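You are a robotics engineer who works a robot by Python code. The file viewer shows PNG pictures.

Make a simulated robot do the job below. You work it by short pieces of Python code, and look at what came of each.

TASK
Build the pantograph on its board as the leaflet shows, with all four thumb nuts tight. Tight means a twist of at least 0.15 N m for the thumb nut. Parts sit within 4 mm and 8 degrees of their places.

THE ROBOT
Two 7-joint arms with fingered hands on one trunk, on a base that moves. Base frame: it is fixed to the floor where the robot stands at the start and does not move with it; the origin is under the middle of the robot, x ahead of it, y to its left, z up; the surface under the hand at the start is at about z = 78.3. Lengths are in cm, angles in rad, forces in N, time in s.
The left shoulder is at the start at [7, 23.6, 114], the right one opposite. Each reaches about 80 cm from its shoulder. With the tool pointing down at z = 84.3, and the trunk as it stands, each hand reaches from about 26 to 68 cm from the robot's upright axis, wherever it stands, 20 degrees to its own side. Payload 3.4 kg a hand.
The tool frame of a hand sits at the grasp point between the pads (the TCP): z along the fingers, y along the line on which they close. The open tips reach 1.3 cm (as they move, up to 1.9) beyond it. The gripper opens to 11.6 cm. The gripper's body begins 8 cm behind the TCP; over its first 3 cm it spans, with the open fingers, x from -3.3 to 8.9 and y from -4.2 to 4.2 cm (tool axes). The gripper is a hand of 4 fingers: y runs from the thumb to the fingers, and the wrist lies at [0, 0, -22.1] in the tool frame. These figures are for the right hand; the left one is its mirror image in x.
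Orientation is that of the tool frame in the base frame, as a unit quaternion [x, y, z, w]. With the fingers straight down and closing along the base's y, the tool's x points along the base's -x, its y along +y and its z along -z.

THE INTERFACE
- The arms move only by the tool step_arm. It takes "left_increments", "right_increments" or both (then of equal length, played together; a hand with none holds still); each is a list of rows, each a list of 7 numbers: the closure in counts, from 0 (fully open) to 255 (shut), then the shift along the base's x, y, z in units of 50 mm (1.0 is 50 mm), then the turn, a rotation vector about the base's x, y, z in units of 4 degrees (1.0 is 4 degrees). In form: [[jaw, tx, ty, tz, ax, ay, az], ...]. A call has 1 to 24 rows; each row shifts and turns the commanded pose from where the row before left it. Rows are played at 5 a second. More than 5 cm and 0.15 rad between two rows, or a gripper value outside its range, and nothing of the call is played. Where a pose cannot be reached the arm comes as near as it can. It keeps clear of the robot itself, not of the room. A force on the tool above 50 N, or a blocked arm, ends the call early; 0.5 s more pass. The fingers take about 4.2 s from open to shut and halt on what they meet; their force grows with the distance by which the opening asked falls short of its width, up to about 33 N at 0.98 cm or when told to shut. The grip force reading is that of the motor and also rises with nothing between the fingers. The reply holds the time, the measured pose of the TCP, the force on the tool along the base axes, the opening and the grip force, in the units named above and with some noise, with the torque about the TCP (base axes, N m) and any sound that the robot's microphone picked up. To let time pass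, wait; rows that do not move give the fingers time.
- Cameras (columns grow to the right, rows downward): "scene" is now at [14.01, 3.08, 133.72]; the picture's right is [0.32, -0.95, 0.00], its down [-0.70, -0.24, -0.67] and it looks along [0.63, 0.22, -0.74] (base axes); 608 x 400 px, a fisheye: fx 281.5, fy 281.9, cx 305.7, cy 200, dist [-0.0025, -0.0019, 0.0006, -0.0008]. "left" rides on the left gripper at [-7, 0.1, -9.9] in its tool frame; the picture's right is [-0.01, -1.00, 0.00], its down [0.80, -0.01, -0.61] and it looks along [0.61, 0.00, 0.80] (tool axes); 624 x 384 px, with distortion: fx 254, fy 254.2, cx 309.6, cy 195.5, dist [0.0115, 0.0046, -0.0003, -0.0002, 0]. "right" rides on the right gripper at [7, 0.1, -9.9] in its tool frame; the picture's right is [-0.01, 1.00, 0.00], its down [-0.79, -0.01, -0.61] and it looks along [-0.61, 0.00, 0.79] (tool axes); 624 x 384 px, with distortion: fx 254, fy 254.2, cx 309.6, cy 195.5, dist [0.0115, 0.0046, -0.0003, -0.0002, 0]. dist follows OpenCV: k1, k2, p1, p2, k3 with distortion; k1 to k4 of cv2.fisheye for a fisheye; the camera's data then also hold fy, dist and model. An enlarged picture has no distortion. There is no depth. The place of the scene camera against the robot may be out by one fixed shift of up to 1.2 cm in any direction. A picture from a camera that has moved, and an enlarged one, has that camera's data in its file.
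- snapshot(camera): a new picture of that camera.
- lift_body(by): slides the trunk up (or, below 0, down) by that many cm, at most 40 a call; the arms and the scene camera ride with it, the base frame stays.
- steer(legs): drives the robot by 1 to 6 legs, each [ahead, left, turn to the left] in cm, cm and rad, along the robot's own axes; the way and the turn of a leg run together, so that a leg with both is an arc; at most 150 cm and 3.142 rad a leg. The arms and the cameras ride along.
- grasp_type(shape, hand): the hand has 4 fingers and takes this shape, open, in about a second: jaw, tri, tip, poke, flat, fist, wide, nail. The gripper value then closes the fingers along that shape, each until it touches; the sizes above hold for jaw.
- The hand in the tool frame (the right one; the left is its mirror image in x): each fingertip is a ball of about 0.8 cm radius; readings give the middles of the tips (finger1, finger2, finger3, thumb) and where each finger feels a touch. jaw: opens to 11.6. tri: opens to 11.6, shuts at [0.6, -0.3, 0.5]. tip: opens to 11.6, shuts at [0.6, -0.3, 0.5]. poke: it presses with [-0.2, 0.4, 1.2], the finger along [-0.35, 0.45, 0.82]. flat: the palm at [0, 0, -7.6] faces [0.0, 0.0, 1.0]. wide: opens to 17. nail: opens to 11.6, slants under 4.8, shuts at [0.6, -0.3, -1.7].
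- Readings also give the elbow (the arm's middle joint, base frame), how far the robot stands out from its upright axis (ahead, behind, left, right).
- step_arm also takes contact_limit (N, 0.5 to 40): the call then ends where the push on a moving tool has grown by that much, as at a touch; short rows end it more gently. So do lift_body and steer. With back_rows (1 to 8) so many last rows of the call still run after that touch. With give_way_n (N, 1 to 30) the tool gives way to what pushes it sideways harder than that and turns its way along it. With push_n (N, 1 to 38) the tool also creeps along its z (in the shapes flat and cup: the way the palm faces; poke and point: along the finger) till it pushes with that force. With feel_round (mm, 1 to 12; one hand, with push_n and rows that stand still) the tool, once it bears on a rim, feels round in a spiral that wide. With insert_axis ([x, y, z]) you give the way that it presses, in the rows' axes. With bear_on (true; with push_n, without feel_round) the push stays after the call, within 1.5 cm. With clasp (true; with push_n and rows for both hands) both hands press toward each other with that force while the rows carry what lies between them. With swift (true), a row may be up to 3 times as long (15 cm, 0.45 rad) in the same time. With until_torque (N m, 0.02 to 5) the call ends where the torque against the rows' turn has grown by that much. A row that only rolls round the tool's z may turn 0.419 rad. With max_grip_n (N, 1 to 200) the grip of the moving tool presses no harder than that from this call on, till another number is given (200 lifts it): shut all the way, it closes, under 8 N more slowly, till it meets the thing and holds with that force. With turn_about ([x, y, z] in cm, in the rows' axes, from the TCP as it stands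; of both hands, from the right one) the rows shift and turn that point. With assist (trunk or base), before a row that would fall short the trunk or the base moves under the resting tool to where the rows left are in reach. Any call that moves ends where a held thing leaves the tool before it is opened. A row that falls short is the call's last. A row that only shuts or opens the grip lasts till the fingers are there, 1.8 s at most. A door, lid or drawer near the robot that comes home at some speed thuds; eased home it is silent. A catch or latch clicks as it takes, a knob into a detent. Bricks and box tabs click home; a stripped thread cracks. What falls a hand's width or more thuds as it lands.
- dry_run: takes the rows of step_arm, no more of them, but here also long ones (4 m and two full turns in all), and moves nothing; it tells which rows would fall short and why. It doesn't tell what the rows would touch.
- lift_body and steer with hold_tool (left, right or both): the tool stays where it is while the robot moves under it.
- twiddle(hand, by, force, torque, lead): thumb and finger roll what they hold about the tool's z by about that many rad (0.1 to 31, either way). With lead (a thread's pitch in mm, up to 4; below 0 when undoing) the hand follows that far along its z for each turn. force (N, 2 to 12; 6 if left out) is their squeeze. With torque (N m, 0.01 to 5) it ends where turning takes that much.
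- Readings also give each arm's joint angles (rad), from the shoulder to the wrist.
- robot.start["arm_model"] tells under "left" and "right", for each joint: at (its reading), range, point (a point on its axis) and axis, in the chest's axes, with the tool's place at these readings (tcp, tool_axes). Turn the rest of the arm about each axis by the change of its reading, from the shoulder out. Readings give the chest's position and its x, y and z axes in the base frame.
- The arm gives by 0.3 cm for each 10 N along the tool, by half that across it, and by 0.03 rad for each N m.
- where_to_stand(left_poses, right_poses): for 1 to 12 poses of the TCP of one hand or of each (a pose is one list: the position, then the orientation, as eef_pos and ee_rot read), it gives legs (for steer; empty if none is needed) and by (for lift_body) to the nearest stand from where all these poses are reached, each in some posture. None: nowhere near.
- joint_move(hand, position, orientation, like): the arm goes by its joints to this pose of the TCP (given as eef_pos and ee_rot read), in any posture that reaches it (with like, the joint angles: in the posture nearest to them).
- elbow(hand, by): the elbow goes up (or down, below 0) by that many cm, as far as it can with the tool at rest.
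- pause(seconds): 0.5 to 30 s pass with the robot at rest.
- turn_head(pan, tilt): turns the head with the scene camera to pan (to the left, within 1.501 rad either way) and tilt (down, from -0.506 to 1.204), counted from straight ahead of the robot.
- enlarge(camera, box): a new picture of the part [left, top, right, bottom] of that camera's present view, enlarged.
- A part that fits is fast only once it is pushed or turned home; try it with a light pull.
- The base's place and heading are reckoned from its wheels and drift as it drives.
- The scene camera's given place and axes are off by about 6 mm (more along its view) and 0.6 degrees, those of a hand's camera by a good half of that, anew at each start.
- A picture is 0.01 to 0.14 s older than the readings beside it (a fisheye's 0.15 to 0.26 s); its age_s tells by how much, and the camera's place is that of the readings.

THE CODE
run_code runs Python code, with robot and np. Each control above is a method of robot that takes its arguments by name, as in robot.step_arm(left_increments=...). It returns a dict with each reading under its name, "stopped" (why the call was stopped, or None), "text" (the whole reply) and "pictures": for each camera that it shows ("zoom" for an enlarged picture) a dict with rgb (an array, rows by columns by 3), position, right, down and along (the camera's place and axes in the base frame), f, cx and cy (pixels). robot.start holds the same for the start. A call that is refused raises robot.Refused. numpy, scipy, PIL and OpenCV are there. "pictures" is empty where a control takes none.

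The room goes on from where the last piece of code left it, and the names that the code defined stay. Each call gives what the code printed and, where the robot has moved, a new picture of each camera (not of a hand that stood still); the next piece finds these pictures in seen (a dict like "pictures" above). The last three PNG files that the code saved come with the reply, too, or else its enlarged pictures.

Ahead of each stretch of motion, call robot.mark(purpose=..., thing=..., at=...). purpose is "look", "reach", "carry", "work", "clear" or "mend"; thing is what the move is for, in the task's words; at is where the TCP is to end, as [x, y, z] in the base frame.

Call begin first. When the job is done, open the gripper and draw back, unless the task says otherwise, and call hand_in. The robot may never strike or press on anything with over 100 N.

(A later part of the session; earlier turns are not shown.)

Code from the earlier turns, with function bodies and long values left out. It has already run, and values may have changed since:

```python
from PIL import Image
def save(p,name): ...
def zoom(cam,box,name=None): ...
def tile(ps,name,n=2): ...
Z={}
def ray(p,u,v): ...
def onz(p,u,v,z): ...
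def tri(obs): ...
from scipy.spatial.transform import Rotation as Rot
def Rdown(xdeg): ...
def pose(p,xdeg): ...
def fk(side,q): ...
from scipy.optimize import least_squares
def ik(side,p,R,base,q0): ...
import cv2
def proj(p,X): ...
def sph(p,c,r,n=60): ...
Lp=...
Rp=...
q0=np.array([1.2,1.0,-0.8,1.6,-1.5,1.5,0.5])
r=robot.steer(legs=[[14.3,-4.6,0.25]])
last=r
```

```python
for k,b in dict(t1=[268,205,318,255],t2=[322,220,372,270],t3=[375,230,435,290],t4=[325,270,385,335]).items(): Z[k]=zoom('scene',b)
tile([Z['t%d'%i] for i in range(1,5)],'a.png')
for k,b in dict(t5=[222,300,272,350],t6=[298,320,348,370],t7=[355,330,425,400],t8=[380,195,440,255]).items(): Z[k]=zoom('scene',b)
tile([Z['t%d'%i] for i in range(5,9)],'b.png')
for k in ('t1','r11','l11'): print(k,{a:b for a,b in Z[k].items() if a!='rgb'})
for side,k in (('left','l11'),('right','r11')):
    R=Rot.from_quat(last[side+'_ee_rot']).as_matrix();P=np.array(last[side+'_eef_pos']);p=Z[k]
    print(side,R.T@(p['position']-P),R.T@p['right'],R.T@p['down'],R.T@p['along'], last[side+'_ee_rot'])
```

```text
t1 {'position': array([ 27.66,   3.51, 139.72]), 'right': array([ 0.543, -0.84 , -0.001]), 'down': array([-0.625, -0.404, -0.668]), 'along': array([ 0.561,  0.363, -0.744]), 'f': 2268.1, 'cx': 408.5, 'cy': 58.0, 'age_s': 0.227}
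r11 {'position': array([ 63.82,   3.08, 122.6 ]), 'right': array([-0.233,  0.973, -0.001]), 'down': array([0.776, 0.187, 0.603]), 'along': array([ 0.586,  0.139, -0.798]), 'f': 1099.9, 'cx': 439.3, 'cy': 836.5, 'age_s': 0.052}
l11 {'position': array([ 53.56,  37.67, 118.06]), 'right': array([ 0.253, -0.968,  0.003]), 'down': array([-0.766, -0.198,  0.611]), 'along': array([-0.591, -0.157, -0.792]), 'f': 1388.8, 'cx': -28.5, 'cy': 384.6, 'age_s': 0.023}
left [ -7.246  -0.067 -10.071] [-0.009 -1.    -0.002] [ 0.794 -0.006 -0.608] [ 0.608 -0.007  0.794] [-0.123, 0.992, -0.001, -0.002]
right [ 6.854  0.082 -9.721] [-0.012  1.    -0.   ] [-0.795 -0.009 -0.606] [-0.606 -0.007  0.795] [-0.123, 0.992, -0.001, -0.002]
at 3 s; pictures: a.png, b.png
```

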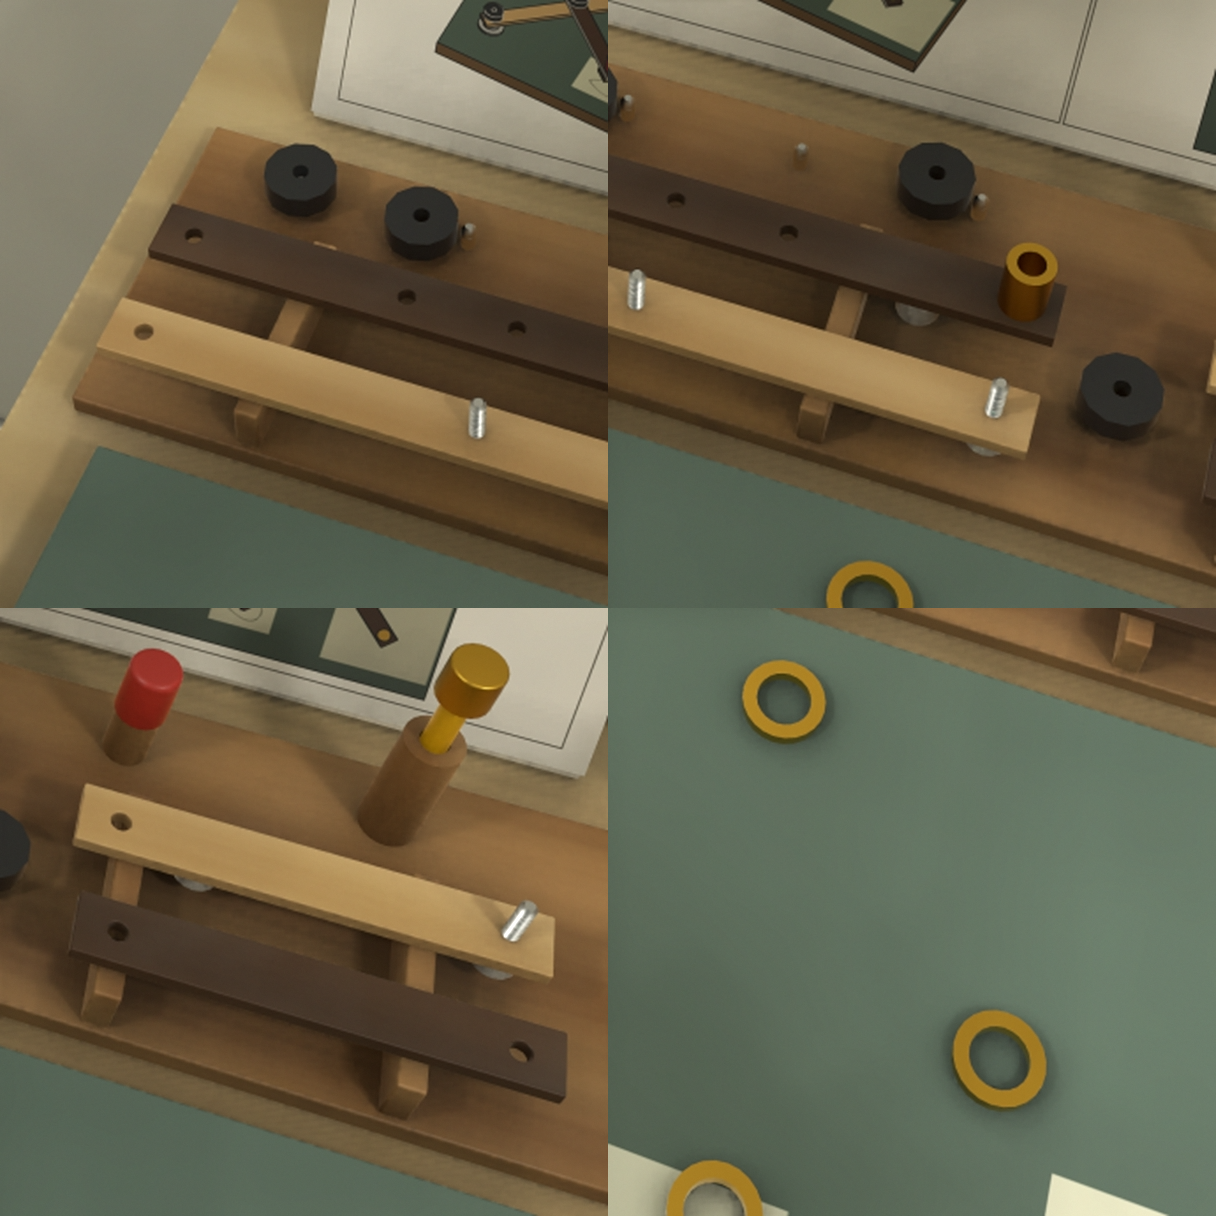

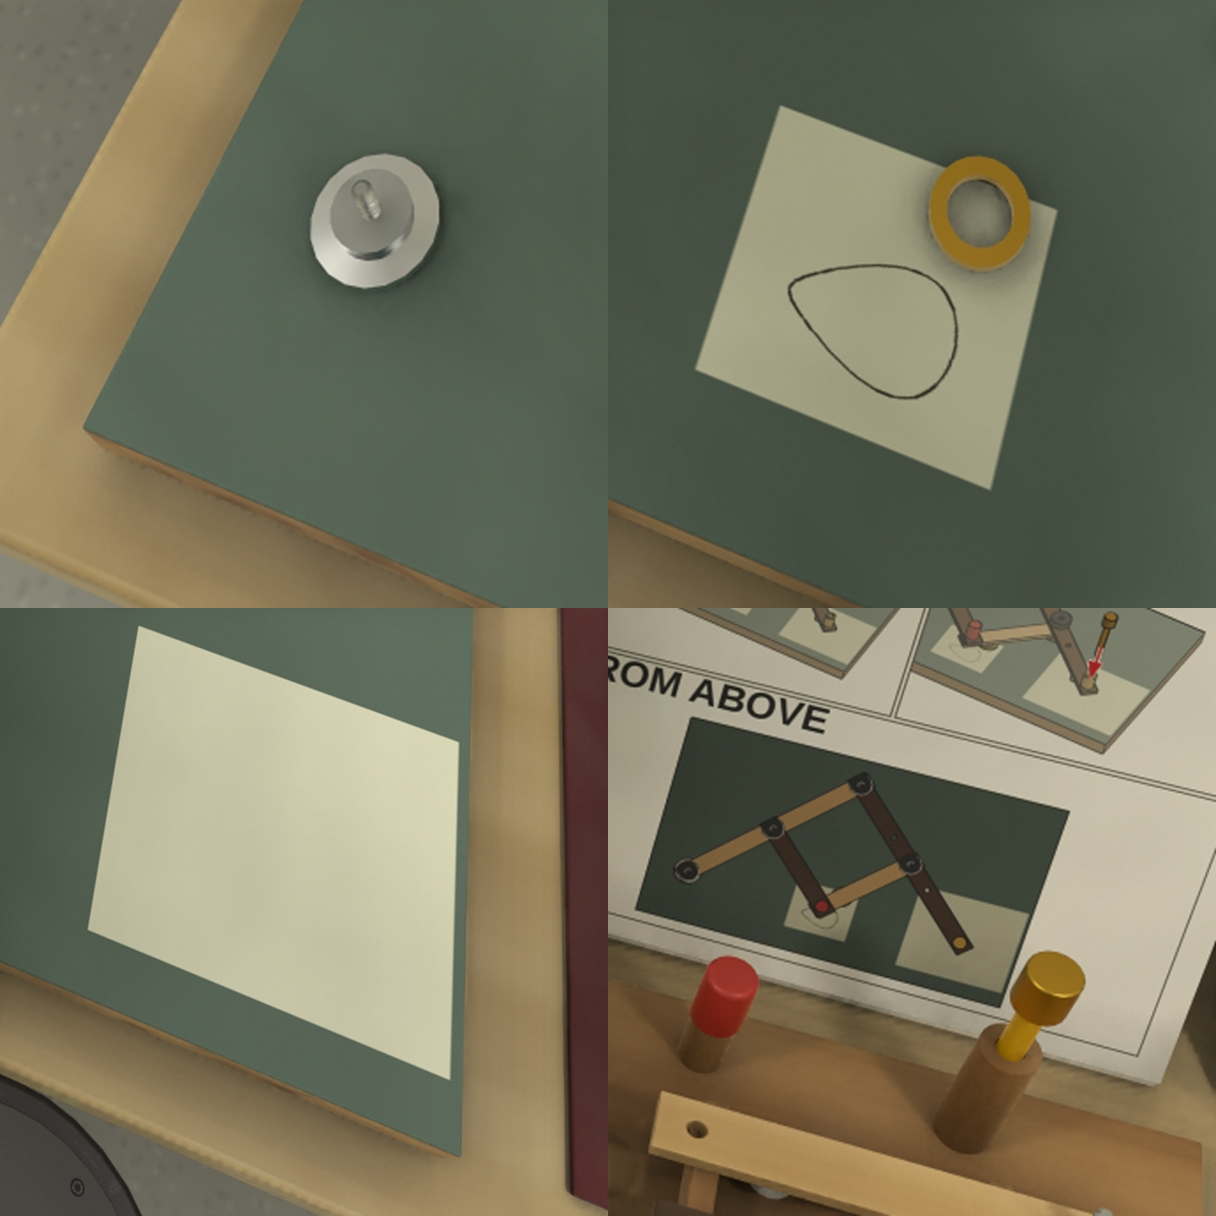

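```python
OBS=[]  # (view, picture, name, u, v, sigma px)
VIEW={}
def addview(v,cam,pre=False): VIEW[v]=dict(cam=cam,pre=pre)
def add(v,k,off,sig=1.2,**pts):
    for n,(a,b) in pts.items(): OBS.append((v,Z[k] if isinstance(k,str) else k,n,a-off[0],b-off[1],sig))
addview('s0','scene',1);addview('r0','right',1);addview('l0','left',1);addview('s1','scene');addview('r1','right');addview('l1','left')
add('s0','s1',(0,0),LLh=(191,367),LD0=(218,280),LD1=(436,293),LD2=(546,300),n1=(304,216),n2=(429,231),bFL=(170,477))
add('s0','s2',(608,0),LD3=(952,289),n3=(1072,223),slv=(1180,260))
add('s0','s3',(0,608),n4=(368,954))
add('s0','s4',(608,608),SLh=(736,898),SD0=(754,982),SD1=(1110,1004),red=(738,765),pen=(1013,686),bFR=(1174,1132))
add('s0','s5',(0,0),Otip=(282,247),Obase=(296,292),bNL=(57,527))
add('s0','s6',(608,0),rA=(915,298)); add('s0','s7',(0,608),rB=(311,914))
add('s0','s8',(608,608),rC=(973,854),p1=(772,819),p2=(1039,841),p3=(1038,1063),p4=(751,1038))
add('s0','s9',(0,0),q1=(20,54),q2=(441,87),q3=(519,447),q4=(43,405))
add('r0','r1',(0,0),SLh=(405,177),SD0=(392,118),SD1=(191,165),n4=(464,133),red=(417,258),pen=(287,330),bFR=(145,94))
add('r0','r2',(624,0),rA=(911,78))
add('r0','r3',(0,382),LLh=(606,501),LD0=(565,594),LD1=(388,632),LD2=(303,650),LD3=(221,668),n1=(466,682),n2=(370,695))
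add('r0','r5',(624,382),q2=(683,428))
add('l0','l1',(0,0),Otip=(279,175),Obase=(267,145),bNL=(155,355))
add('l0','l2',(624,0),rC=(1003,104),p1=(773,124),p2=(1076,52),p3=(1015,292),p4=(747,349))
add('l0','l3',(0,382),q4=(349,673))
add('s1','t1',(0,0),LLh=(143.5,331),LD0=(194,235.5),LD1=(406.5,296.5),LD2=(516.5,328),n1=(300.5,171.5),n2=(421,214.5),bFL=(98,448))
add('s1','t2',(608,0),LD3=(788.5,232),n3=(937,172.5),slv=(1031.5,264),n4=(1122,388))
add('s1','t3',(0,608),SLh=(121,822),SD0=(118,931),SD1=(521,1051),red=(156,671),pen=(477,667))
add('s1','t4',(608,608),rA=(784,699),rB=(1000,1058))
add('s1','t5',(0,0),Otip=(361.5,188),Obase=(375,221),bNL=(84,428))
add('s1','t6',(608,0),rC=(980,212),p1=(780,105),p2=(1057.5,210),p3=(991,490),p4=(695,369))
add('s1','t7',(0,608),q1=(139,626),q2=(459,742),q3=(450,1079),q4=(88,929))
add('r1','r11',(0,0),SD1=(114,12),SD0=(479.5,13),SLh=(490,156),n4=(599.5,100),red=(487,315),pen=(224.5,342))
add('r1','r12',(624,0),slv=(914.5,164),LD3=(1131,158.5),n3=(980,302.5))
add('r1','r13',(0,382),LD2=(138,538),LD1=(251,538.5),LD0=(479,539.5),n2=(217.5,666),n1=(339.5,678))
add('l1','l11',(0,0),Otip=(306,200),Obase=(293,161),bNL=(128,327))
add('l1','l12',(624,0),rA=(914,203.5)); add('l1','l13',(0,382),rB=(223.5,546),q1=(233,613),q2=(604,619)); add('l1','l14',(624,382),bFL=(836,484))
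ZG={'board':['bFL','bFR','bNL','p1','p2','p3','p4','q1','q2','q3','q4'],'ring':['rA','rB','rC'],'bar':['LLh','LD0','LD1','LD2','LD3','SLh','SD0','SD1'],'nut':['n2','n3','n4']}
def camR(p): 
    U,_,V=np.linalg.svd(np.c_[p['right'],p['down'],p['along']]); return U@V
MPRI={'scene':(np.zeros(6),np.array([.7,.7,1.2,.01,.01,.01])),'left':(np.zeros(6),np.array([.3,.3,.5,.006,.006,.006])),'right':(np.zeros(6),np.array([.3,.3,.5,.006,.006,.006]))}
EXTRA=[]
PT={};MT={};VP={}
def BA(verbose=True):
    names=sorted({o[2] for o in OBS}); views=list(VIEW); cams=['scene','left','right']
    for n in names:
        if n not in PT:
            oo=[(o[1],o[3],o[4]) for o in OBS if o[2]==n]
            PT[n]=tri(oo)[0] if len({o[0] for o in OBS if o[2]==n})>1 else onz(*oo[0],81)
    x0=np.r_[np.concatenate([MT.get(c,np.zeros(6)) for c in cams]),np.zeros(3),np.concatenate([VP.get(v,np.zeros(6)) for v in views]),np.concatenate([PT[n] for n in names])]
    vi=np.array([views.index(o[0]) for o in OBS]);ni=np.array([names.index(o[2]) for o in OBS]);ci=np.array([cams.index(VIEW[o[0]]['cam']) for o in OBS]);pre=np.array([bool(VIEW[o[0]]['pre']) for o in OBS])
    Rs=np.array([camR(o[1]) for o in OBS]);Ps=np.array([o[1]['position'] for o in OBS]);uv=np.array([[(o[3]-o[1]['cx'])/o[1]['f'],(o[4]-o[1]['cy'])/o[1]['f']] for o in OBS]);w=np.array([o[1]['f']/o[5] for o in OBS])
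    nv=len(views)
    def un(x): return x[:18].reshape(3,6),x[18:21],x[21:21+6*nv].reshape(nv,6),x[21+6*nv:].reshape(-1,3)
    def f(x):
        M,D,V,X=un(x); Y=X[ni].copy()
        Y[pre]=Rot.from_euler('z',D[2]).apply(Y[pre])+[D[0],D[1],0]
        Y=Rot.from_rotvec(-V[vi,3:]).apply(Y-Ps-V[vi,:3])
        Y=np.einsum('nji,nj->ni',Rs,Y)
        Y=Rot.from_rotvec(-M[ci,3:]).apply(Y-M[ci,:3])
        res=[((Y[:,:2]/Y[:,2:]-uv)*w[:,None]).ravel()]
        for i,c in enumerate(cams): res.append((M[i]-MPRI[c][0])/MPRI[c][1])
        res.append(D/[.5,.5,.01]); res.append((V/np.array([.1,.1,.1,.0025,.0025,.0025])).ravel())
        for g in ZG.values():
            z=np.array([X[names.index(n),2] for n in g if n in names]); res.append((z-z.mean())/0.02)
        d=dict(zip(names,X))
        for e in EXTRA: res.append(np.atleast_1d(e(d,dict(zip(cams,M)))))
        return np.concatenate(res)
    s=least_squares(f,x0,loss='soft_l1',f_scale=2.0,x_scale='jac'); M,D,V,X=un(s.x)
    sd=un(np.sqrt(np.diag(np.linalg.pinv(s.jac.T@s.jac))))
    for i,c in enumerate(cams): MT[c]=M[i]
    for i,v in enumerate(views): VP[v]=V[i]
    for i,n in enumerate(names): PT[n]=X[i]
    e=s.fun[:2*len(OBS)].reshape(-1,2)
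    print('rms',e.std().round(2),'drift',D,'bad',[(o[0],o[2],x.round(1).tolist()) for o,x in zip(OBS,e) if np.abs(x).max()>2.5])
    for i,c in enumerate(cams): print(c,M[i][:3],np.degrees(M[i][3:]),'+-',sd[0][i][:3],np.degrees(sd[0][i][3:]))
    if verbose:
        for v in views: print(v,VP[v][:3],np.degrees(VP[v][3:]))
        for i,n in enumerate(names): print(n,X[i],sd[3][i])
BA()
dist=lambda a,b:np.linalg.norm((PT[a]-PT[b])[:2])
print(dist('SD0','SD1'),dist('LD0','LD2'),dist('Otip','rA'),dist('rA','rB'),dist('rB','rC'),dist('bFL','bFR'),dist('bFL','bNL'),dist('p1','p2'),dist('p2','p3'),dist('q1','q2'),dist('q2','q3'))
```

```text
rms 0.33 drift [-0.315  0.024  0.004] bad []
scene [-0.34   0.3   -0.448] [-0.145  0.043  0.013] +- [0.295 0.323 0.45 ] [0.188 0.221 0.205]
left [ 0.063  0.099 -0.084] [ 0.111 -0.211  0.022] +- [0.264 0.267 0.291] [0.223 0.189 0.204]
right [0.053 0.071 0.406] [ 0.071 -0.127 -0.217] +- [0.264 0.255 0.312] [0.245 0.189 0.213]
s0 [ 0.075  0.021 -0.032] [-0.015  0.095 -0.029]
r0 [-0.011 -0.011 -0.069] [-0.02   0.048 -0.006]
l0 [-0.049 -0.011  0.086] [-0.079  0.073  0.005]
s1 [-0.078 -0.035  0.03 ] [ 0.031 -0.08   0.026]
r1 [0.022 0.023 0.061] [-0.01  -0.038  0.022]
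l1 [ 0.04   0.013 -0.074] [ 0.133 -0.064 -0.03 ]
LD0 [60.808 33.629 81.246] [0.286 0.272 0.476]
LD1 [62.513 26.514 81.246] [0.284 0.244 0.476]
LD2 [63.36  22.957 81.246] [0.285 0.238 0.476]
LD3 [64.207 19.389 81.246] [0.287 0.236 0.476]
LLh [56.912 32.703 81.243] [0.282 0.266 0.475]
Obase [36.378 23.17  80.476] [0.334 0.242 0.463]
Otip [36.388 23.188 82.815] [0.333 0.242 0.444]
SD0 [64.03   4.193 81.241] [0.293 0.279 0.475]
SD1 [66.594 -6.467 81.245] [0.314 0.348 0.475]
SLh [67.481  5.448 81.242] [0.303 0.275 0.476]
bFL [53.239 31.809 80.197] [0.278 0.254 0.466]
bFR [62.95  -8.938 80.203] [0.309 0.363 0.466]
bNL [29.081 25.987 80.202] [0.38  0.259 0.465]
n1 [65.455 32.681 80.343] [0.297 0.273 0.491]
n2 [66.122 28.268 80.348] [0.296 0.254 0.486]
n3 [69.384 16.748 80.355] [0.306 0.243 0.486]
n4 [65.285  8.53  80.352] [0.294 0.26  0.486]
p1 [41.601 12.059 80.203] [0.309 0.247 0.466]
p2 [43.217  5.248 80.202] [0.307 0.273 0.465]
p3 [37.4    3.851 80.206] [0.334 0.285 0.466]
p4 [35.781 10.667 80.209] [0.339 0.258 0.466]
pen [73.474 -1.318 87.205] [0.33  0.316 0.443]
q1 [47.64   0.017 80.208] [0.299 0.301 0.466]
q2 [ 50.404 -11.527  80.203] [0.308 0.38  0.466]
q3 [ 40.485 -13.889  80.202] [0.342 0.403 0.466]
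q4 [37.741 -2.319 80.199] [0.339 0.321 0.466]
rA [55.096 11.67  80.593] [0.275 0.243 0.462]
rB [49.351  2.293 80.588] [0.29  0.286 0.462]
rC [42.108  6.75  80.586] [0.309 0.267 0.462]
red [71.676  6.441 83.131] [0.318 0.273 0.471]
slv [65.887 12.262 83.205] [0.291 0.246 0.464]
10.963356114249297 10.972776850610776 21.969731028360226 10.997664588091181 8.504197121910588 41.88833302395181 24.849147013079868 6.999969522850536 5.981981880515412 11.87045131961298 10.196027888283263
at 3 s; pictures: none, as the robot has not moved
```

```python
def dd(a,b,L,s=0.03): return lambda d,M:(np.linalg.norm((d[a]-d[b])[:2])-L)/s
EXTRA[:]=[dd('SD0','SD1',11),dd('LD0','LD2',11),dd('Otip','rA',22),dd('rA','rB',11),dd('rB','rC',8.5),lambda d,M:(d['p1'][2]-80.1)/0.2,lambda d,M:(d['Otip']-d['Obase'])[:2]/0.02]
BA(False)
def cor(p,cam,v=None):
    R=camR(p);M=MT[cam];V=VP[v] if v else np.zeros(6);Rv=Rot.from_rotvec(V[3:]).as_matrix()
    R2=Rv@R@Rot.from_rotvec(M[3:]).as_matrix();q=dict(p);q['position']=np.array(p['position'])+V[:3]+Rv@R@M[:3]
    q['right'],q['down'],q['along']=R2.T; return q
U=(PT['LD3']-PT['LD0']);U[2]=0;U/=np.linalg.norm(U);Vv=np.array([-U[1],U[0],0]);print('U',np.degrees(np.arctan2(U[1],U[0])))
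uv=lambda X:np.array([X@U,X@Vv,X[2]])
zb=PT['LLh'][2]
p=cor(Z['r11'],'right','r1')
for n,q in dict(SLa=(105,117),SLb=(114,190),SLc=(528,119),SLd=(526,192),SDa=(81,53),SDb=(518,55),holeL=(480.5,156),holeR=(499.5,156),redL=(464,315),redR=(510.5,315)).items(): print(n,uv(onz(p,*q,zb if n[:3]!='red' else PT['red'][2])))
print('pen',uv(onz(p,198,342,PT['pen'][2])),uv(onz(p,251,342,PT['pen'][2])))
p=cor(Z['r12'],'right','r1')
for n,q in dict(LLa=(879,42),LLb=(1240,44),LDa=(868,120),LDb=(864,193),LDc=(1240,121),LDd=(1240,195)).items(): print(n,uv(onz(p,q[0]-624,q[1],zb)))
print('nut',uv(onz(p,756-624,100,PT['n4'][2])),uv(onz(p,833-624,100,PT['n4'][2])))
p=cor(Z['t2'],'scene','s1')
for n,q in dict(LLa=(1039,396),LLb=(1027,451)).items(): print(n,uv(onz(p,q[0]-608,q[1],zb)))
for n in PT: print(n,PT[n],uv(PT[n]))
print('stud tips',tri([(cor(Z['s4'],'scene','s0'),1093-608,886-608),(cor(Z['r1'],'right','r0'),213,231),(cor(Z['r11'],'right','r1'),135,159)]))
print('shoulder',tri([(cor(Z['s5'],'scene','s0'),294,277),(cor(Z['l1'],'left','l0'),271,155),(cor(Z['l11'],'left','l1'),297,174)]))
# bar thickness
p=cor(Z['s4'],'scene','s0'); a=onz(p,1152-608,1023-608,zb)
for t in (0.3,0.4,0.5,0.6): print(t,proj(p,a-[0,0,t])+608)
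def big(p,box,s=6): return cv2.resize(np.asarray(p['rgb']).astype(np.uint8)[box[1]:box[3],box[0]:box[2]],None,fx=s,fy=s,interpolation=cv2.INTER_CUBIC)
tile([big(Z['s4'],(420,260,570,450),4),big(Z['s3'],(130,220,280,410),4),big(Z['s3'],(190,290,340,480),4)],'a.png',3)
```

```text
rms 0.33 drift [-0.304  0.031  0.005] bad []
scene [-0.334  0.325 -0.466] [-0.156  0.037  0.013] +- [0.291 0.272 0.244] [0.184 0.214 0.203]
left [ 0.045  0.087 -0.057] [ 0.134 -0.217  0.014] +- [0.217 0.237 0.226] [0.217 0.188 0.203]
right [0.037 0.064 0.443] [ 0.071 -0.139 -0.222] +- [0.218 0.232 0.235] [0.242 0.187 0.21 ]
U -76.58158585393453
SLa [22.518 65.944 81.135]
SLb [22.584 67.938 81.135]
SLc [ 9.206 65.953 81.135]
SLd [ 9.169 67.947 81.135]
SDa [22.956 64.304 81.135]
SDb [ 9.596 64.313 81.135]
holeL [10.674 66.951 81.135]
holeR [10.067 66.949 81.135]
redL [11.155 71.257 83.025]
redR [ 9.621 71.251 83.025]
pen [19.186 71.195 87.106] [17.594 71.188 87.106]
LLa [ 4.533 63.979 81.135]
LLb [-6.442 63.995 81.135]
LDa [ 4.605 65.973 81.135]
LDb [ 4.472 67.974 81.135]
LDc [-7.101 65.961 81.135]
LDd [-7.78  67.987 81.135]
nut [ 8.093 65.51  80.243] [ 5.637 65.502 80.243]
LLa [ 4.55  63.877 81.135]
LLb [ 4.588 61.983 81.135]
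LD0 [60.834 33.661 81.137] [-18.625  66.984  81.137]
LD1 [62.54  26.532 81.138] [-11.294  66.99   81.138]
LD2 [63.389 22.966 81.139] [-7.629 66.988 81.139]
LD3 [64.237 19.394 81.138] [-3.958 66.984 81.138]
LLh [56.931 32.731 81.135] [-18.627  62.972  81.135]
Obase [36.361 23.181 80.385] [-14.111  40.748  80.385]
Otip [36.364 23.188 82.733] [-14.116  40.752  82.733]
SD0 [64.059  4.176 81.134] [10.804 63.28  81.134]
SD1 [66.63  -6.51  81.136] [21.794 63.301 81.136]
SLh [67.517  5.43  81.135] [10.387 66.934 81.135]
bFL [53.24  31.826 80.107] [-18.602  59.173  80.107]
bFR [62.965 -8.977 80.113] [23.344 59.163 80.113]
bNL [29.051 25.997 80.112] [-18.546  34.291  80.112]
n1 [65.488 32.709 80.232] [-16.619  71.291  80.232]
n2 [66.156 28.288 80.239] [-12.164  70.914  80.239]
n3 [69.423 16.749 80.245] [-0.181 71.415 80.245]
n4 [65.317  8.517 80.243] [ 6.873 65.51  80.243]
p1 [41.589 12.048 80.113] [-2.068 43.25  80.113]
p2 [43.207  5.227 80.112] [ 4.942 43.241 80.112]
p3 [37.382  3.828 80.115] [ 4.951 37.25  80.115]
p4 [35.761 10.655 80.118] [-2.065 37.257 80.118]
pen [73.521 -1.348 87.106] [18.372 71.202 87.106]
q1 [47.635 -0.01  80.118] [11.064 46.333 80.118]
q2 [ 50.403 -11.57   80.112] [22.951 46.342 80.112]
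q3 [ 40.472 -13.937  80.112] [22.949 36.133 80.112]
q4 [37.724 -2.35  80.109] [11.04  36.149 80.109]
rA [55.1   11.656 80.505] [ 1.449 56.3   80.505]
rB [49.346  2.273 80.501] [ 9.24  48.527 80.501]
rC [42.099  6.73  80.497] [ 3.223 42.511 80.497]
red [71.72   6.424 83.025] [10.394 71.253 83.025]
slv [65.92  12.255 83.103] [ 3.377 66.964 83.103]
stud tips (array([69.99, -5.08, 82.48]), [0.11, 0.17, 0.25])
shoulder (array([36.08, 23.28, 81.08]), [0.11, 0.16, 0.27])
0.3 [[1149.217 1029.384]]
0.4 [[1148.293 1031.503]]
0.5 [[1147.371 1033.617]]
0.6 [[1146.451 1035.727]]
at 3 s; pictures: a.png
```

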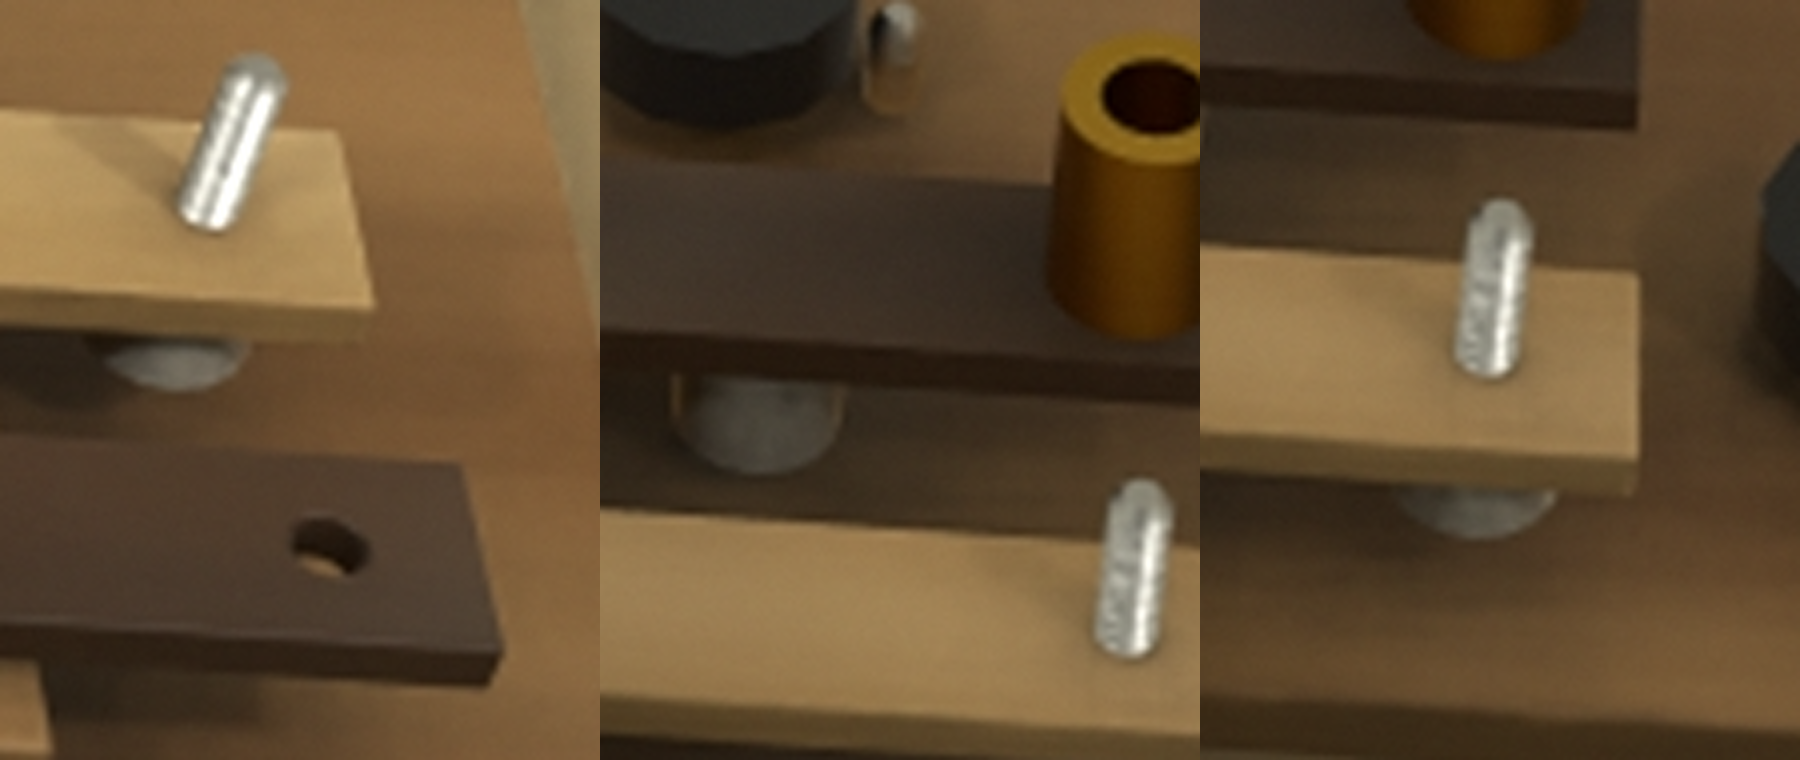

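```python
p=cor(Z['t1'],'scene','s1'); print('support',uv(onz(p,250,410,80.73)),uv(onz(p,300,308,80.73)),uv(onz(p,325,245,80.73)))
p=cor(Z['t2'],'scene','s1'); print('support',uv(onz(p,815-608,405,80.73)),uv(onz(p,850-608,300,80.73)))
p=cor(Z['r11'],'right','r1'); print('support',uv(onz(p,212,85,80.73)),uv(onz(p,476,85,80.73)))
from scipy.interpolate import PchipInterpolator
CMD={s:dict(p=np.array(last[s+'_eef_pos'],float),R=Rot.from_quat(last[s+'_ee_rot']),j=0.) for s in ('left','right')}
MOUNT={'left':(np.array([-7,0.1,-9.9]),np.array([[-0.008,-1,0.001],[0.795,-0.007,-0.607],[0.607,-0.004,0.795]]).T),'right':(np.array([7,0.1,-9.9]),np.array([[-0.011,1,0],[-0.794,-0.008,-0.607],[-0.607,-0.005,0.794]]).T)}
def xy(u,v,z): return U*u+Vv*v+np.array([0,0,z])
def cnt(w): return float(np.clip(255*(1-w/11.6),0,255))
def yaw(R): m=R.as_matrix(); return np.degrees(np.arctan2(m[1,0],m[0,0]))
LOG=[]
def show(r,sides):
    global last; last=r
    if r['stopped']: print('STOPPED',r['stopped'])
    known=('clock','left_','right_','trunk','robot x','stands','chest','head pan')
    for l in r['text'].split('\n'):
        if not l.startswith(known) or 'touch' in l or 'mean' in l: print('  >>',l)
    for s in sides:
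        R=Rot.from_quat(r[s+'_ee_rot'])
        print(s,'t',r['clock'],'pos',r[s+'_eef_pos'],'cmd',CMD[s]['p'].round(2),'yaw %.2f/%.2f'%(yaw(R),yaw(CMD[s]['R'])),'zax',R.as_matrix()[:2,2].round(3),'F',r[s+'_wrist_force'],'T',r[s+'_torque'],'w',r[s+'_grip_width'],'g',r[s+'_grasp_force'])
        print('   q',r[s+'_joint angles'],'tips',r[s+'_fingertips'],'chest',r['chest position'])
        LOG.append((s,np.array(r[s+'_eef_pos']),CMD[s]['p'].copy(),R,CMD[s]['R']))
def plan(s,p=None,R=None,j=None,via=(),n=None,speed=2.5,rspan=(0,1),jspan=(0,0.0)):
    c=CMD[s]; p=c['p'] if p is None else np.array(p,float); R=c['R'] if R is None else (Rdown(R) if np.isscalar(R) else R); j=c['j'] if j is None else j
    W=np.array([c['p'],*via,p],float)
    for _ in range(4 if len(via) else 0):   # round the corners
        N=[W[0]]
        for i in range(1,len(W)-1):
            for nb in (W[i-1],W[i+1]):
                d=nb-W[i];L=np.linalg.norm(d);N.append(W[i]+d*min(0.25,2.0/max(L,1e-9)))
        W=np.array(N+[W[-1]])
    sl=np.r_[0,np.cumsum(np.linalg.norm(np.diff(W,axis=0),axis=1))]; L=sl[-1]
    rv=(R*c['R'].inv()).as_rotvec(); ang=np.linalg.norm(rv)
    if n is None: n=int(np.clip(np.ceil(max(L/speed+1,ang/0.085/(rspan[1]-rspan[0]),2)),2,24))
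    t=np.arange(n+1)/n; e=0.5*t+0.5*(1-np.cos(np.pi*t))/2
    P=np.array([np.interp(e*L,sl,W[:,k]) for k in range(3)]).T if L>1e-9 else np.tile(p,(n+1,1))
    a=np.clip((e-rspan[0])/(rspan[1]-rspan[0]),0,1)
    jj=c['j']+(j-c['j'])*np.clip((t-jspan[0])/max(jspan[1]-jspan[0],1e-9),0,1)
    rows=[[float(jj[i+1]),*map(float,(P[i+1]-P[i])/5),*map(float,np.degrees(rv)*(a[i+1]-a[i])/4)] for i in range(n)]
    return rows,dict(p=p,R=R,j=j)
def run(plans,**kw):
    n=max(len(v[0]) for v in plans.values())
    args={s+'_increments':v[0]+[[v[0][-1][0],0,0,0,0,0,0]]*(n-len(v[0])) for s,v in plans.items()}
    r=robot.step_arm(**args,**kw)
    for s,v in plans.items():
        CMD[s]=v[1]
        if r['stopped'] or 'push_n' in kw or 'give_way_n' in kw: CMD[s]['p']=np.array(r[s+'_eef_pos'],float)
    show(r,plans); return r
def go(s,p=None,R=None,j=None,via=(),n=None,speed=2.5,rspan=(0,1),jspan=(0,0),still=0,**kw):
    rows,c=plan(s,p,R,j,via,n,speed,rspan,jspan); rows=rows+[[rows[-1][0],0,0,0,0,0,0]]*still
    return run({s:(rows,c)},**kw)
gp=xy(-14.2,62.97,86.5)
rows,_=plan('left',gp,-76.6,cnt(2.5),via=[gp+[0,0,6]],n=19)
print(robot.dry_run(left_increments=rows)['text'])
robot.mark(purpose="reach",thing="long light bar",at=xy(-14.2,62.97,81.4).round(1).tolist())
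r=go('left',gp,-76.6,cnt(2.5),via=[gp+[0,0,6]],n=19)
```

```text
support [-14.5    61.624  80.73 ] [-14.442  65.707  80.73 ] [-14.585  68.317  80.73 ]
support [-1.603 61.633 80.73 ] [-1.554 65.494 80.73 ]
support [19.117 65.119 80.73 ] [10.853 65.093 80.73 ]
every row is in reach
left fingertips at the last pose, as now bent (base frame): [[51.0, 28.6, 86.2], [51.9, 24.9, 86.2], [64.8, 28.0, 86.1], [63.9, 31.7, 86.1]]
  >> left joints allow a turn about the tool's z of: [3.84, -2.269]
left t 8.2 pos [58.09, 28.17, 86.61] cmd [57.96 28.43 86.5 ] yaw -76.93/-76.60 zax [-0.004  0.001] F [1.0, 0.2, 0.3] T [0.03, -0.02, 0.03] w 2.43 g 0.1
   q [1.016, 0.721, -1.176, 1.616, -1.977, 1.597, 0.791] tips [[-1.93, 2.11, 0.48], [1.96, 2.1, 0.53], [1.85, -1.93, 0.51], [-1.89, -1.96, 0.54]] chest [15.0, -2.73, 120.17]
at 8 s; pictures: scene, left
```

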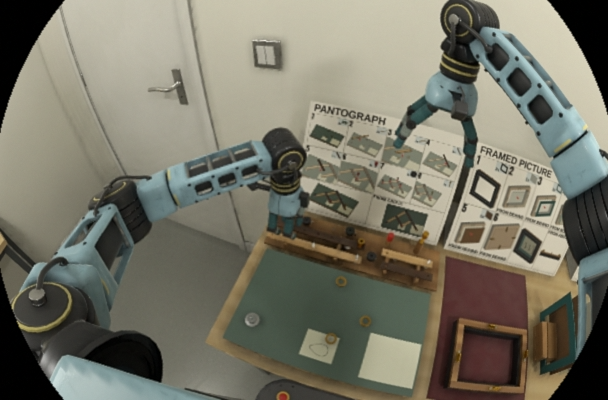

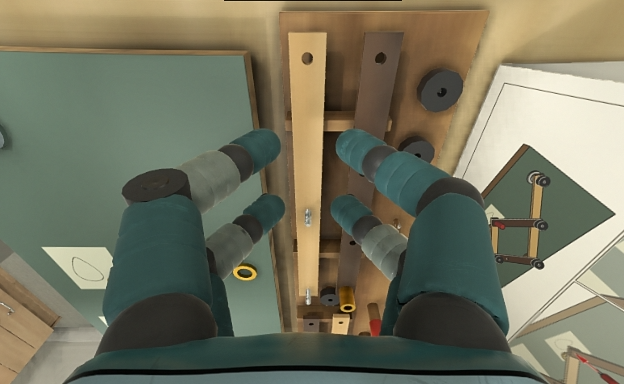

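```python
from scipy.ndimage import map_coordinates,gaussian_filter
from scipy.optimize import minimize
def fullpx(p,cam,X):
    q=cor(p,cam); d=X-q['position']; c=np.array([d@q['right'],d@q['down'],d@q['along']])
    if c[2]<=0: return np.array([-1e3,-1e3])
    a=c[:2]/c[2]; r=np.linalg.norm(a)
    if cam=='scene': th=np.arctan(r); a=a/r*th*(1-0.0025*th**2); return a*281.7+[305.7,200]
    return a*(1+0.0115*r*r+0.0046*r**4)*254.1+[309.6,195.5]
def look(cam,X,h=32):
    p=robot.snapshot(camera=cam)['pictures'][cam]; c=fullpx(p,cam,np.array(X,float)); H,W=p['rgb'].shape[:2]
    if not(0<c[0]<W and 0<c[1]<H): return None
    w=h*(624/384 if cam!='scene' else 1)
    if cam=='scene': w=h=h*0.7
    c=np.clip(c,[w,h],[W-w,H-h]); return zoom(cam,[c[0]-w,c[1]-h,c[0]+w,c[1]+h])
def samp(im,q): return np.stack([map_coordinates(im[...,k],[q[:,1],q[:,0]],order=1,mode='nearest') for k in range(3)],1)
def circ(X,r,n=48,arc=(0,360)): t=np.radians(np.linspace(*arc,n,endpoint=False)); return np.array(X)+np.c_[r*np.cos(t),r*np.sin(t),0*t]
def fitc(p,X,radii,win=0.5,arc=(0,360),e=0.03):
    im=gaussian_filter(np.sqrt(np.asarray(p['rgb']).astype(float)),(0.7,0.7,0))
    def sc(d,e=e):
        c=np.array(X)+[d[0],d[1],0]
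        return -sum(np.sqrt(np.linalg.norm(samp(im,proj(p,circ(c,r+e,arc=arc)))-samp(im,proj(p,circ(c,r-e,arc=arc))),axis=1)).mean() for r in radii)
    g=np.arange(-win,win+.01,0.04); b=min(((sc((a,c),0.045),a,c) for a in g for c in g))
    s=minimize(sc,b[1:],method='Nelder-Mead',options=dict(xatol=1e-3,initial_simplex=np.array(b[1:])+np.array([[0,0],[.03,0],[0,.03]])))
    return np.array(X)+[s.x[0],s.x[1],0],-s.fun
def crop(p,X,half=1.5,marks=(),size=300,label=''):
    c=proj(p,X)[0]; hp=max(half*p['f']/((X-p['position'])@p['along']),10); s=size/2/hp
    A=np.array([[s,0,size/2-s*c[0]],[0,s,size/2-s*c[1]]]); im=cv2.warpAffine(np.asarray(p['rgb']).astype(np.uint8),A,(size,size),flags=cv2.INTER_CUBIC)
    for k,m in enumerate(marks):
        for q in proj(p,m): cv2.circle(im,tuple(int(round(a)) for a in A@np.r_[q,1]),1,[(255,0,0),(0,255,0),(0,200,255),(255,0,255),(255,255,0)][k%5],-1)
    cv2.putText(im,label,(3,14),0,0.5,(255,255,255),1); return im
def sheet(ims,name,n=4):
    ims=list(ims); n=min(n,len(ims))
    while len(ims)%n: ims.append(0*ims[0])
    tile(ims,name,n)
RAD={n:[0.3] for n in ZG['bar']}; RAD.update({n:[1.19,0.26] for n in ('n1','n2','n3','n4')}); RAD.update({n:[1.18,0.77] for n in ('rA','rB','rC')}); RAD['slv']=[0.75,0.44]
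def survey(cam,names,name='a.png',win=0.5):
    out={};ims=[]
    for n in names:
        p=look(cam,PT[n])
        if p is None: continue
        q=cor(p,cam); X,s=fitc(q,PT[n],RAD[n],win); out[n]=(p,proj(q,X)[0],X); print(n,X,'d',(X-PT[n])[:2],'score %.2f'%s)
        ims.append(crop(q,X,max(RAD[n])+0.5,[circ(X,r,24) for r in RAD[n]],label=n))
    sheet(ims,name); return out
def commit(v,cam,out,skip=(),sig=1.2):
    addview(v,cam)
    for n,(p,q,X) in out.items():
        if n not in skip: add(v,p,(0,0),sig,**{n:tuple(q)})
o=survey('left',['LLh','LD0','n1','rA','slv','LD3'])
Z['l21']=zoom('left',[225,110,395,250]);Z['l22']=zoom('left',[20,220,150,310]);Z['l23']=zoom('left',[200,20,304,84]);Z['l24']=zoom('left',[230,250,390,340])
tile([Z['l2%d'%i] for i in range(1,5)],'b.png')
Z['t9']=zoom('scene',[255,190,315,255],'c.png')
def tcp_from(p,s):
    U_,_,V_=np.linalg.svd(MOUNT[s][1]); R=camR(p)@(U_@V_).T; return np.array(p['position'])-R@MOUNT[s][0],Rot.from_matrix(R)
P,R=tcp_from(Z['l21'],'left'); print(P,yaw(R),R.as_matrix()[:,2])
```

```text
LLh [56.848 32.466 81.135] d [-0.083 -0.265] score 2.06
LD0 [60.719 33.406 81.137] d [-0.114 -0.255] score 1.63
n1 [65.364 32.481 80.232] d [-0.124 -0.228] score 2.90
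rA [55.143 11.491 80.505] d [ 0.043 -0.165] score 5.05
slv [65.902 12.094 83.103] d [-0.018 -0.161] score 6.00
LD3 [64.162 19.23  81.138] d [-0.075 -0.164] score 2.16
[58.15  28.137 86.659] -76.66173829791296 [-0.004  0.001 -1.   ]
at 8 s; pictures: a.png, b.png, c.png
```

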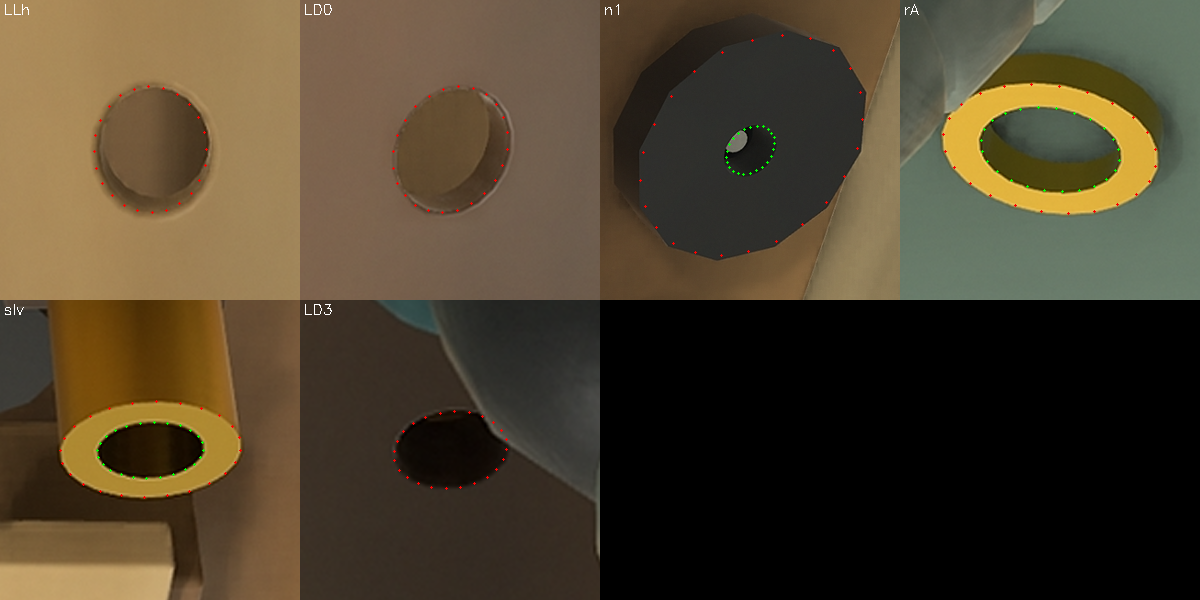

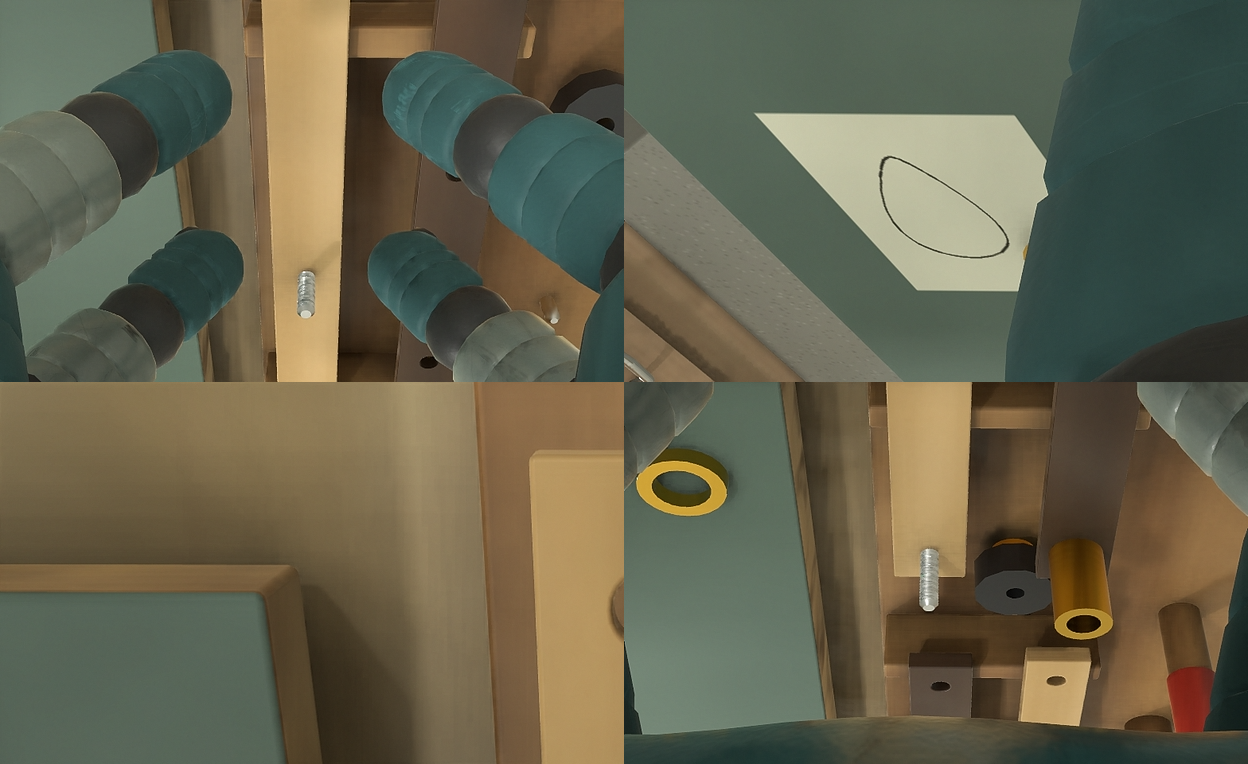

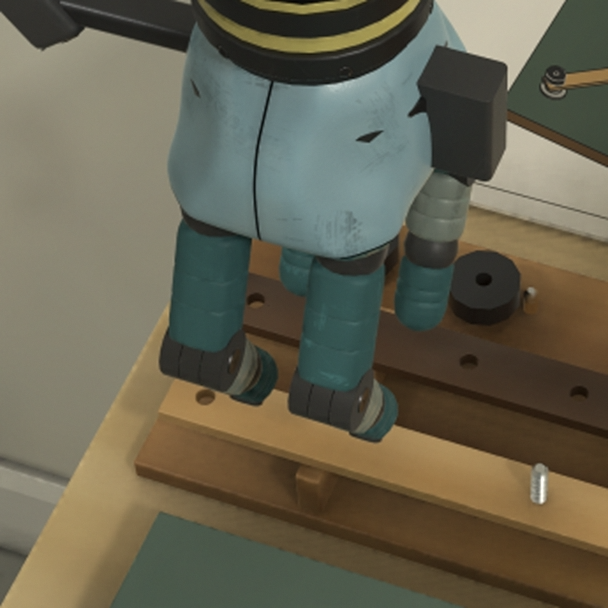

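```python
commit('l2','left',o,sig=1.5)
add('l2','l22',(624,0),p4=(754,113),p1=(1015,115.5),p3=(917,290))
add('l2','l24',(624,382),n4=(1015,593),SD0=(940,686),SLh=(1056,681))
add('l2','l21',(0,0),n2=(606,125))
for s in MOUNT:
    U_,_,V_=np.linalg.svd(MOUNT[s][1]); MOUNT[s]=(MOUNT[s][0],U_@V_)
def toolcam(p,s,M=None):
    M=MT[s] if M is None else M; q=dict(p); R=MOUNT[s][1]; q['position']=MOUNT[s][0]+R@M[:3]
    q['right'],q['down'],q['along']=(R@Rot.from_rotvec(M[3:]).as_matrix()).T; return q
def tipres(p,s,tips,meas,M,r=0.8):
    q=toolcam(p,s,M); res=[]
    for t,(ue,vt) in zip(tips,meas):
        c=sph(q,np.array(t),r,120); left=c[:,0].mean()<p['cx']
        res+=[(c[:,0].max() if left else c[:,0].min())-ue,c[:,1].min()-vt]
    return np.array(res)
tipsL=last['left_fingertips']; measL=[(232,50),(244,229),(368,231),(383,51)]
for rr in (0.8,0.85): print(tipres(Z['l21'],'left',tipsL,measL,MT['left'],rr))
BA(False)
for rr in (0.8,0.85): print(tipres(Z['l21'],'left',tipsL,measL,MT['left'],rr))
print(VP['l2'],PT['LLh'],PT['Otip'],PT['rA'])
q=toolcam(Z['l21'],'left'); im=np.asarray(q['rgb']).astype(np.uint8).copy()
for t in tipsL:
    for c in sph(q,np.array(t),0.8,30): cv2.circle(im,(int(round(c[0])),int(round(c[1]))),1,(255,0,0),-1)
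Image.fromarray(cv2.resize(im,None,fx=2,fy=2)).save('a.png')
q=cor(Z['t9'],'scene','s1'); im=np.asarray(q['rgb']).astype(np.uint8).copy(); P,R=tcp_from(Z['l21'],'left'); print(Z['t9']['position'],Z['t9']['along'].tolist(),Z['t1']['position'],Z['t1']['along'].tolist())
for t in tipsL:
    for c in sph(q,P+VP['l2'][:3]+R.apply(t),0.8,30): cv2.circle(im,(int(round(c[0])),int(round(c[1]))),1,(255,0,0),-1)
for n in ('LLh','LD0','LD1','LD2'):
    for c in proj(q,circ(PT[n],0.3,12)): cv2.circle(im,(int(round(c[0])),int(round(c[1]))),1,(255,0,0),-1)
Image.fromarray(cv2.resize(im[200:500,130:608],None,fx=2.5,fy=2.5)).save('b.png')
```

```text
[  3.309 -10.533   3.781   0.238   2.348  -4.24    1.953  -8.858]
[  6.353 -13.763   6.298  -2.284  -0.183  -6.778  -1.072 -12.065]
rms 0.34 drift [-0.343  0.057  0.004] bad []
scene [-0.202  0.311 -0.461] [-0.175  0.052 -0.004] +- [0.223 0.205 0.184] [0.166 0.192 0.197]
left [ 0.215  0.076 -0.131] [ 0.158 -0.3    0.053] +- [0.105 0.136 0.156] [0.139 0.166 0.191]
right [-0.092  0.077  0.454] [ 0.03  -0.141 -0.256] +- [0.141 0.192 0.201] [0.226 0.179 0.204]
[-5.526 -8.078 -3.337  1.213 -5.49  -3.382 -7.794 -6.693]
[ -2.503 -11.284  -0.833  -1.295  -8.008  -5.906 -10.799  -9.875]
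[ 0.01   0.023  0.04   0.     0.    -0.003] [56.989 32.573 81.14 ] [36.443 23.04  82.727] [55.183 11.511 80.507]
[ 27.55   3.44 139.88] [0.5613, 0.3634, -0.7435] [ 27.66   3.51 139.72] [0.5607, 0.363, -0.7442]
at 8 s; pictures: a.png, b.png
```

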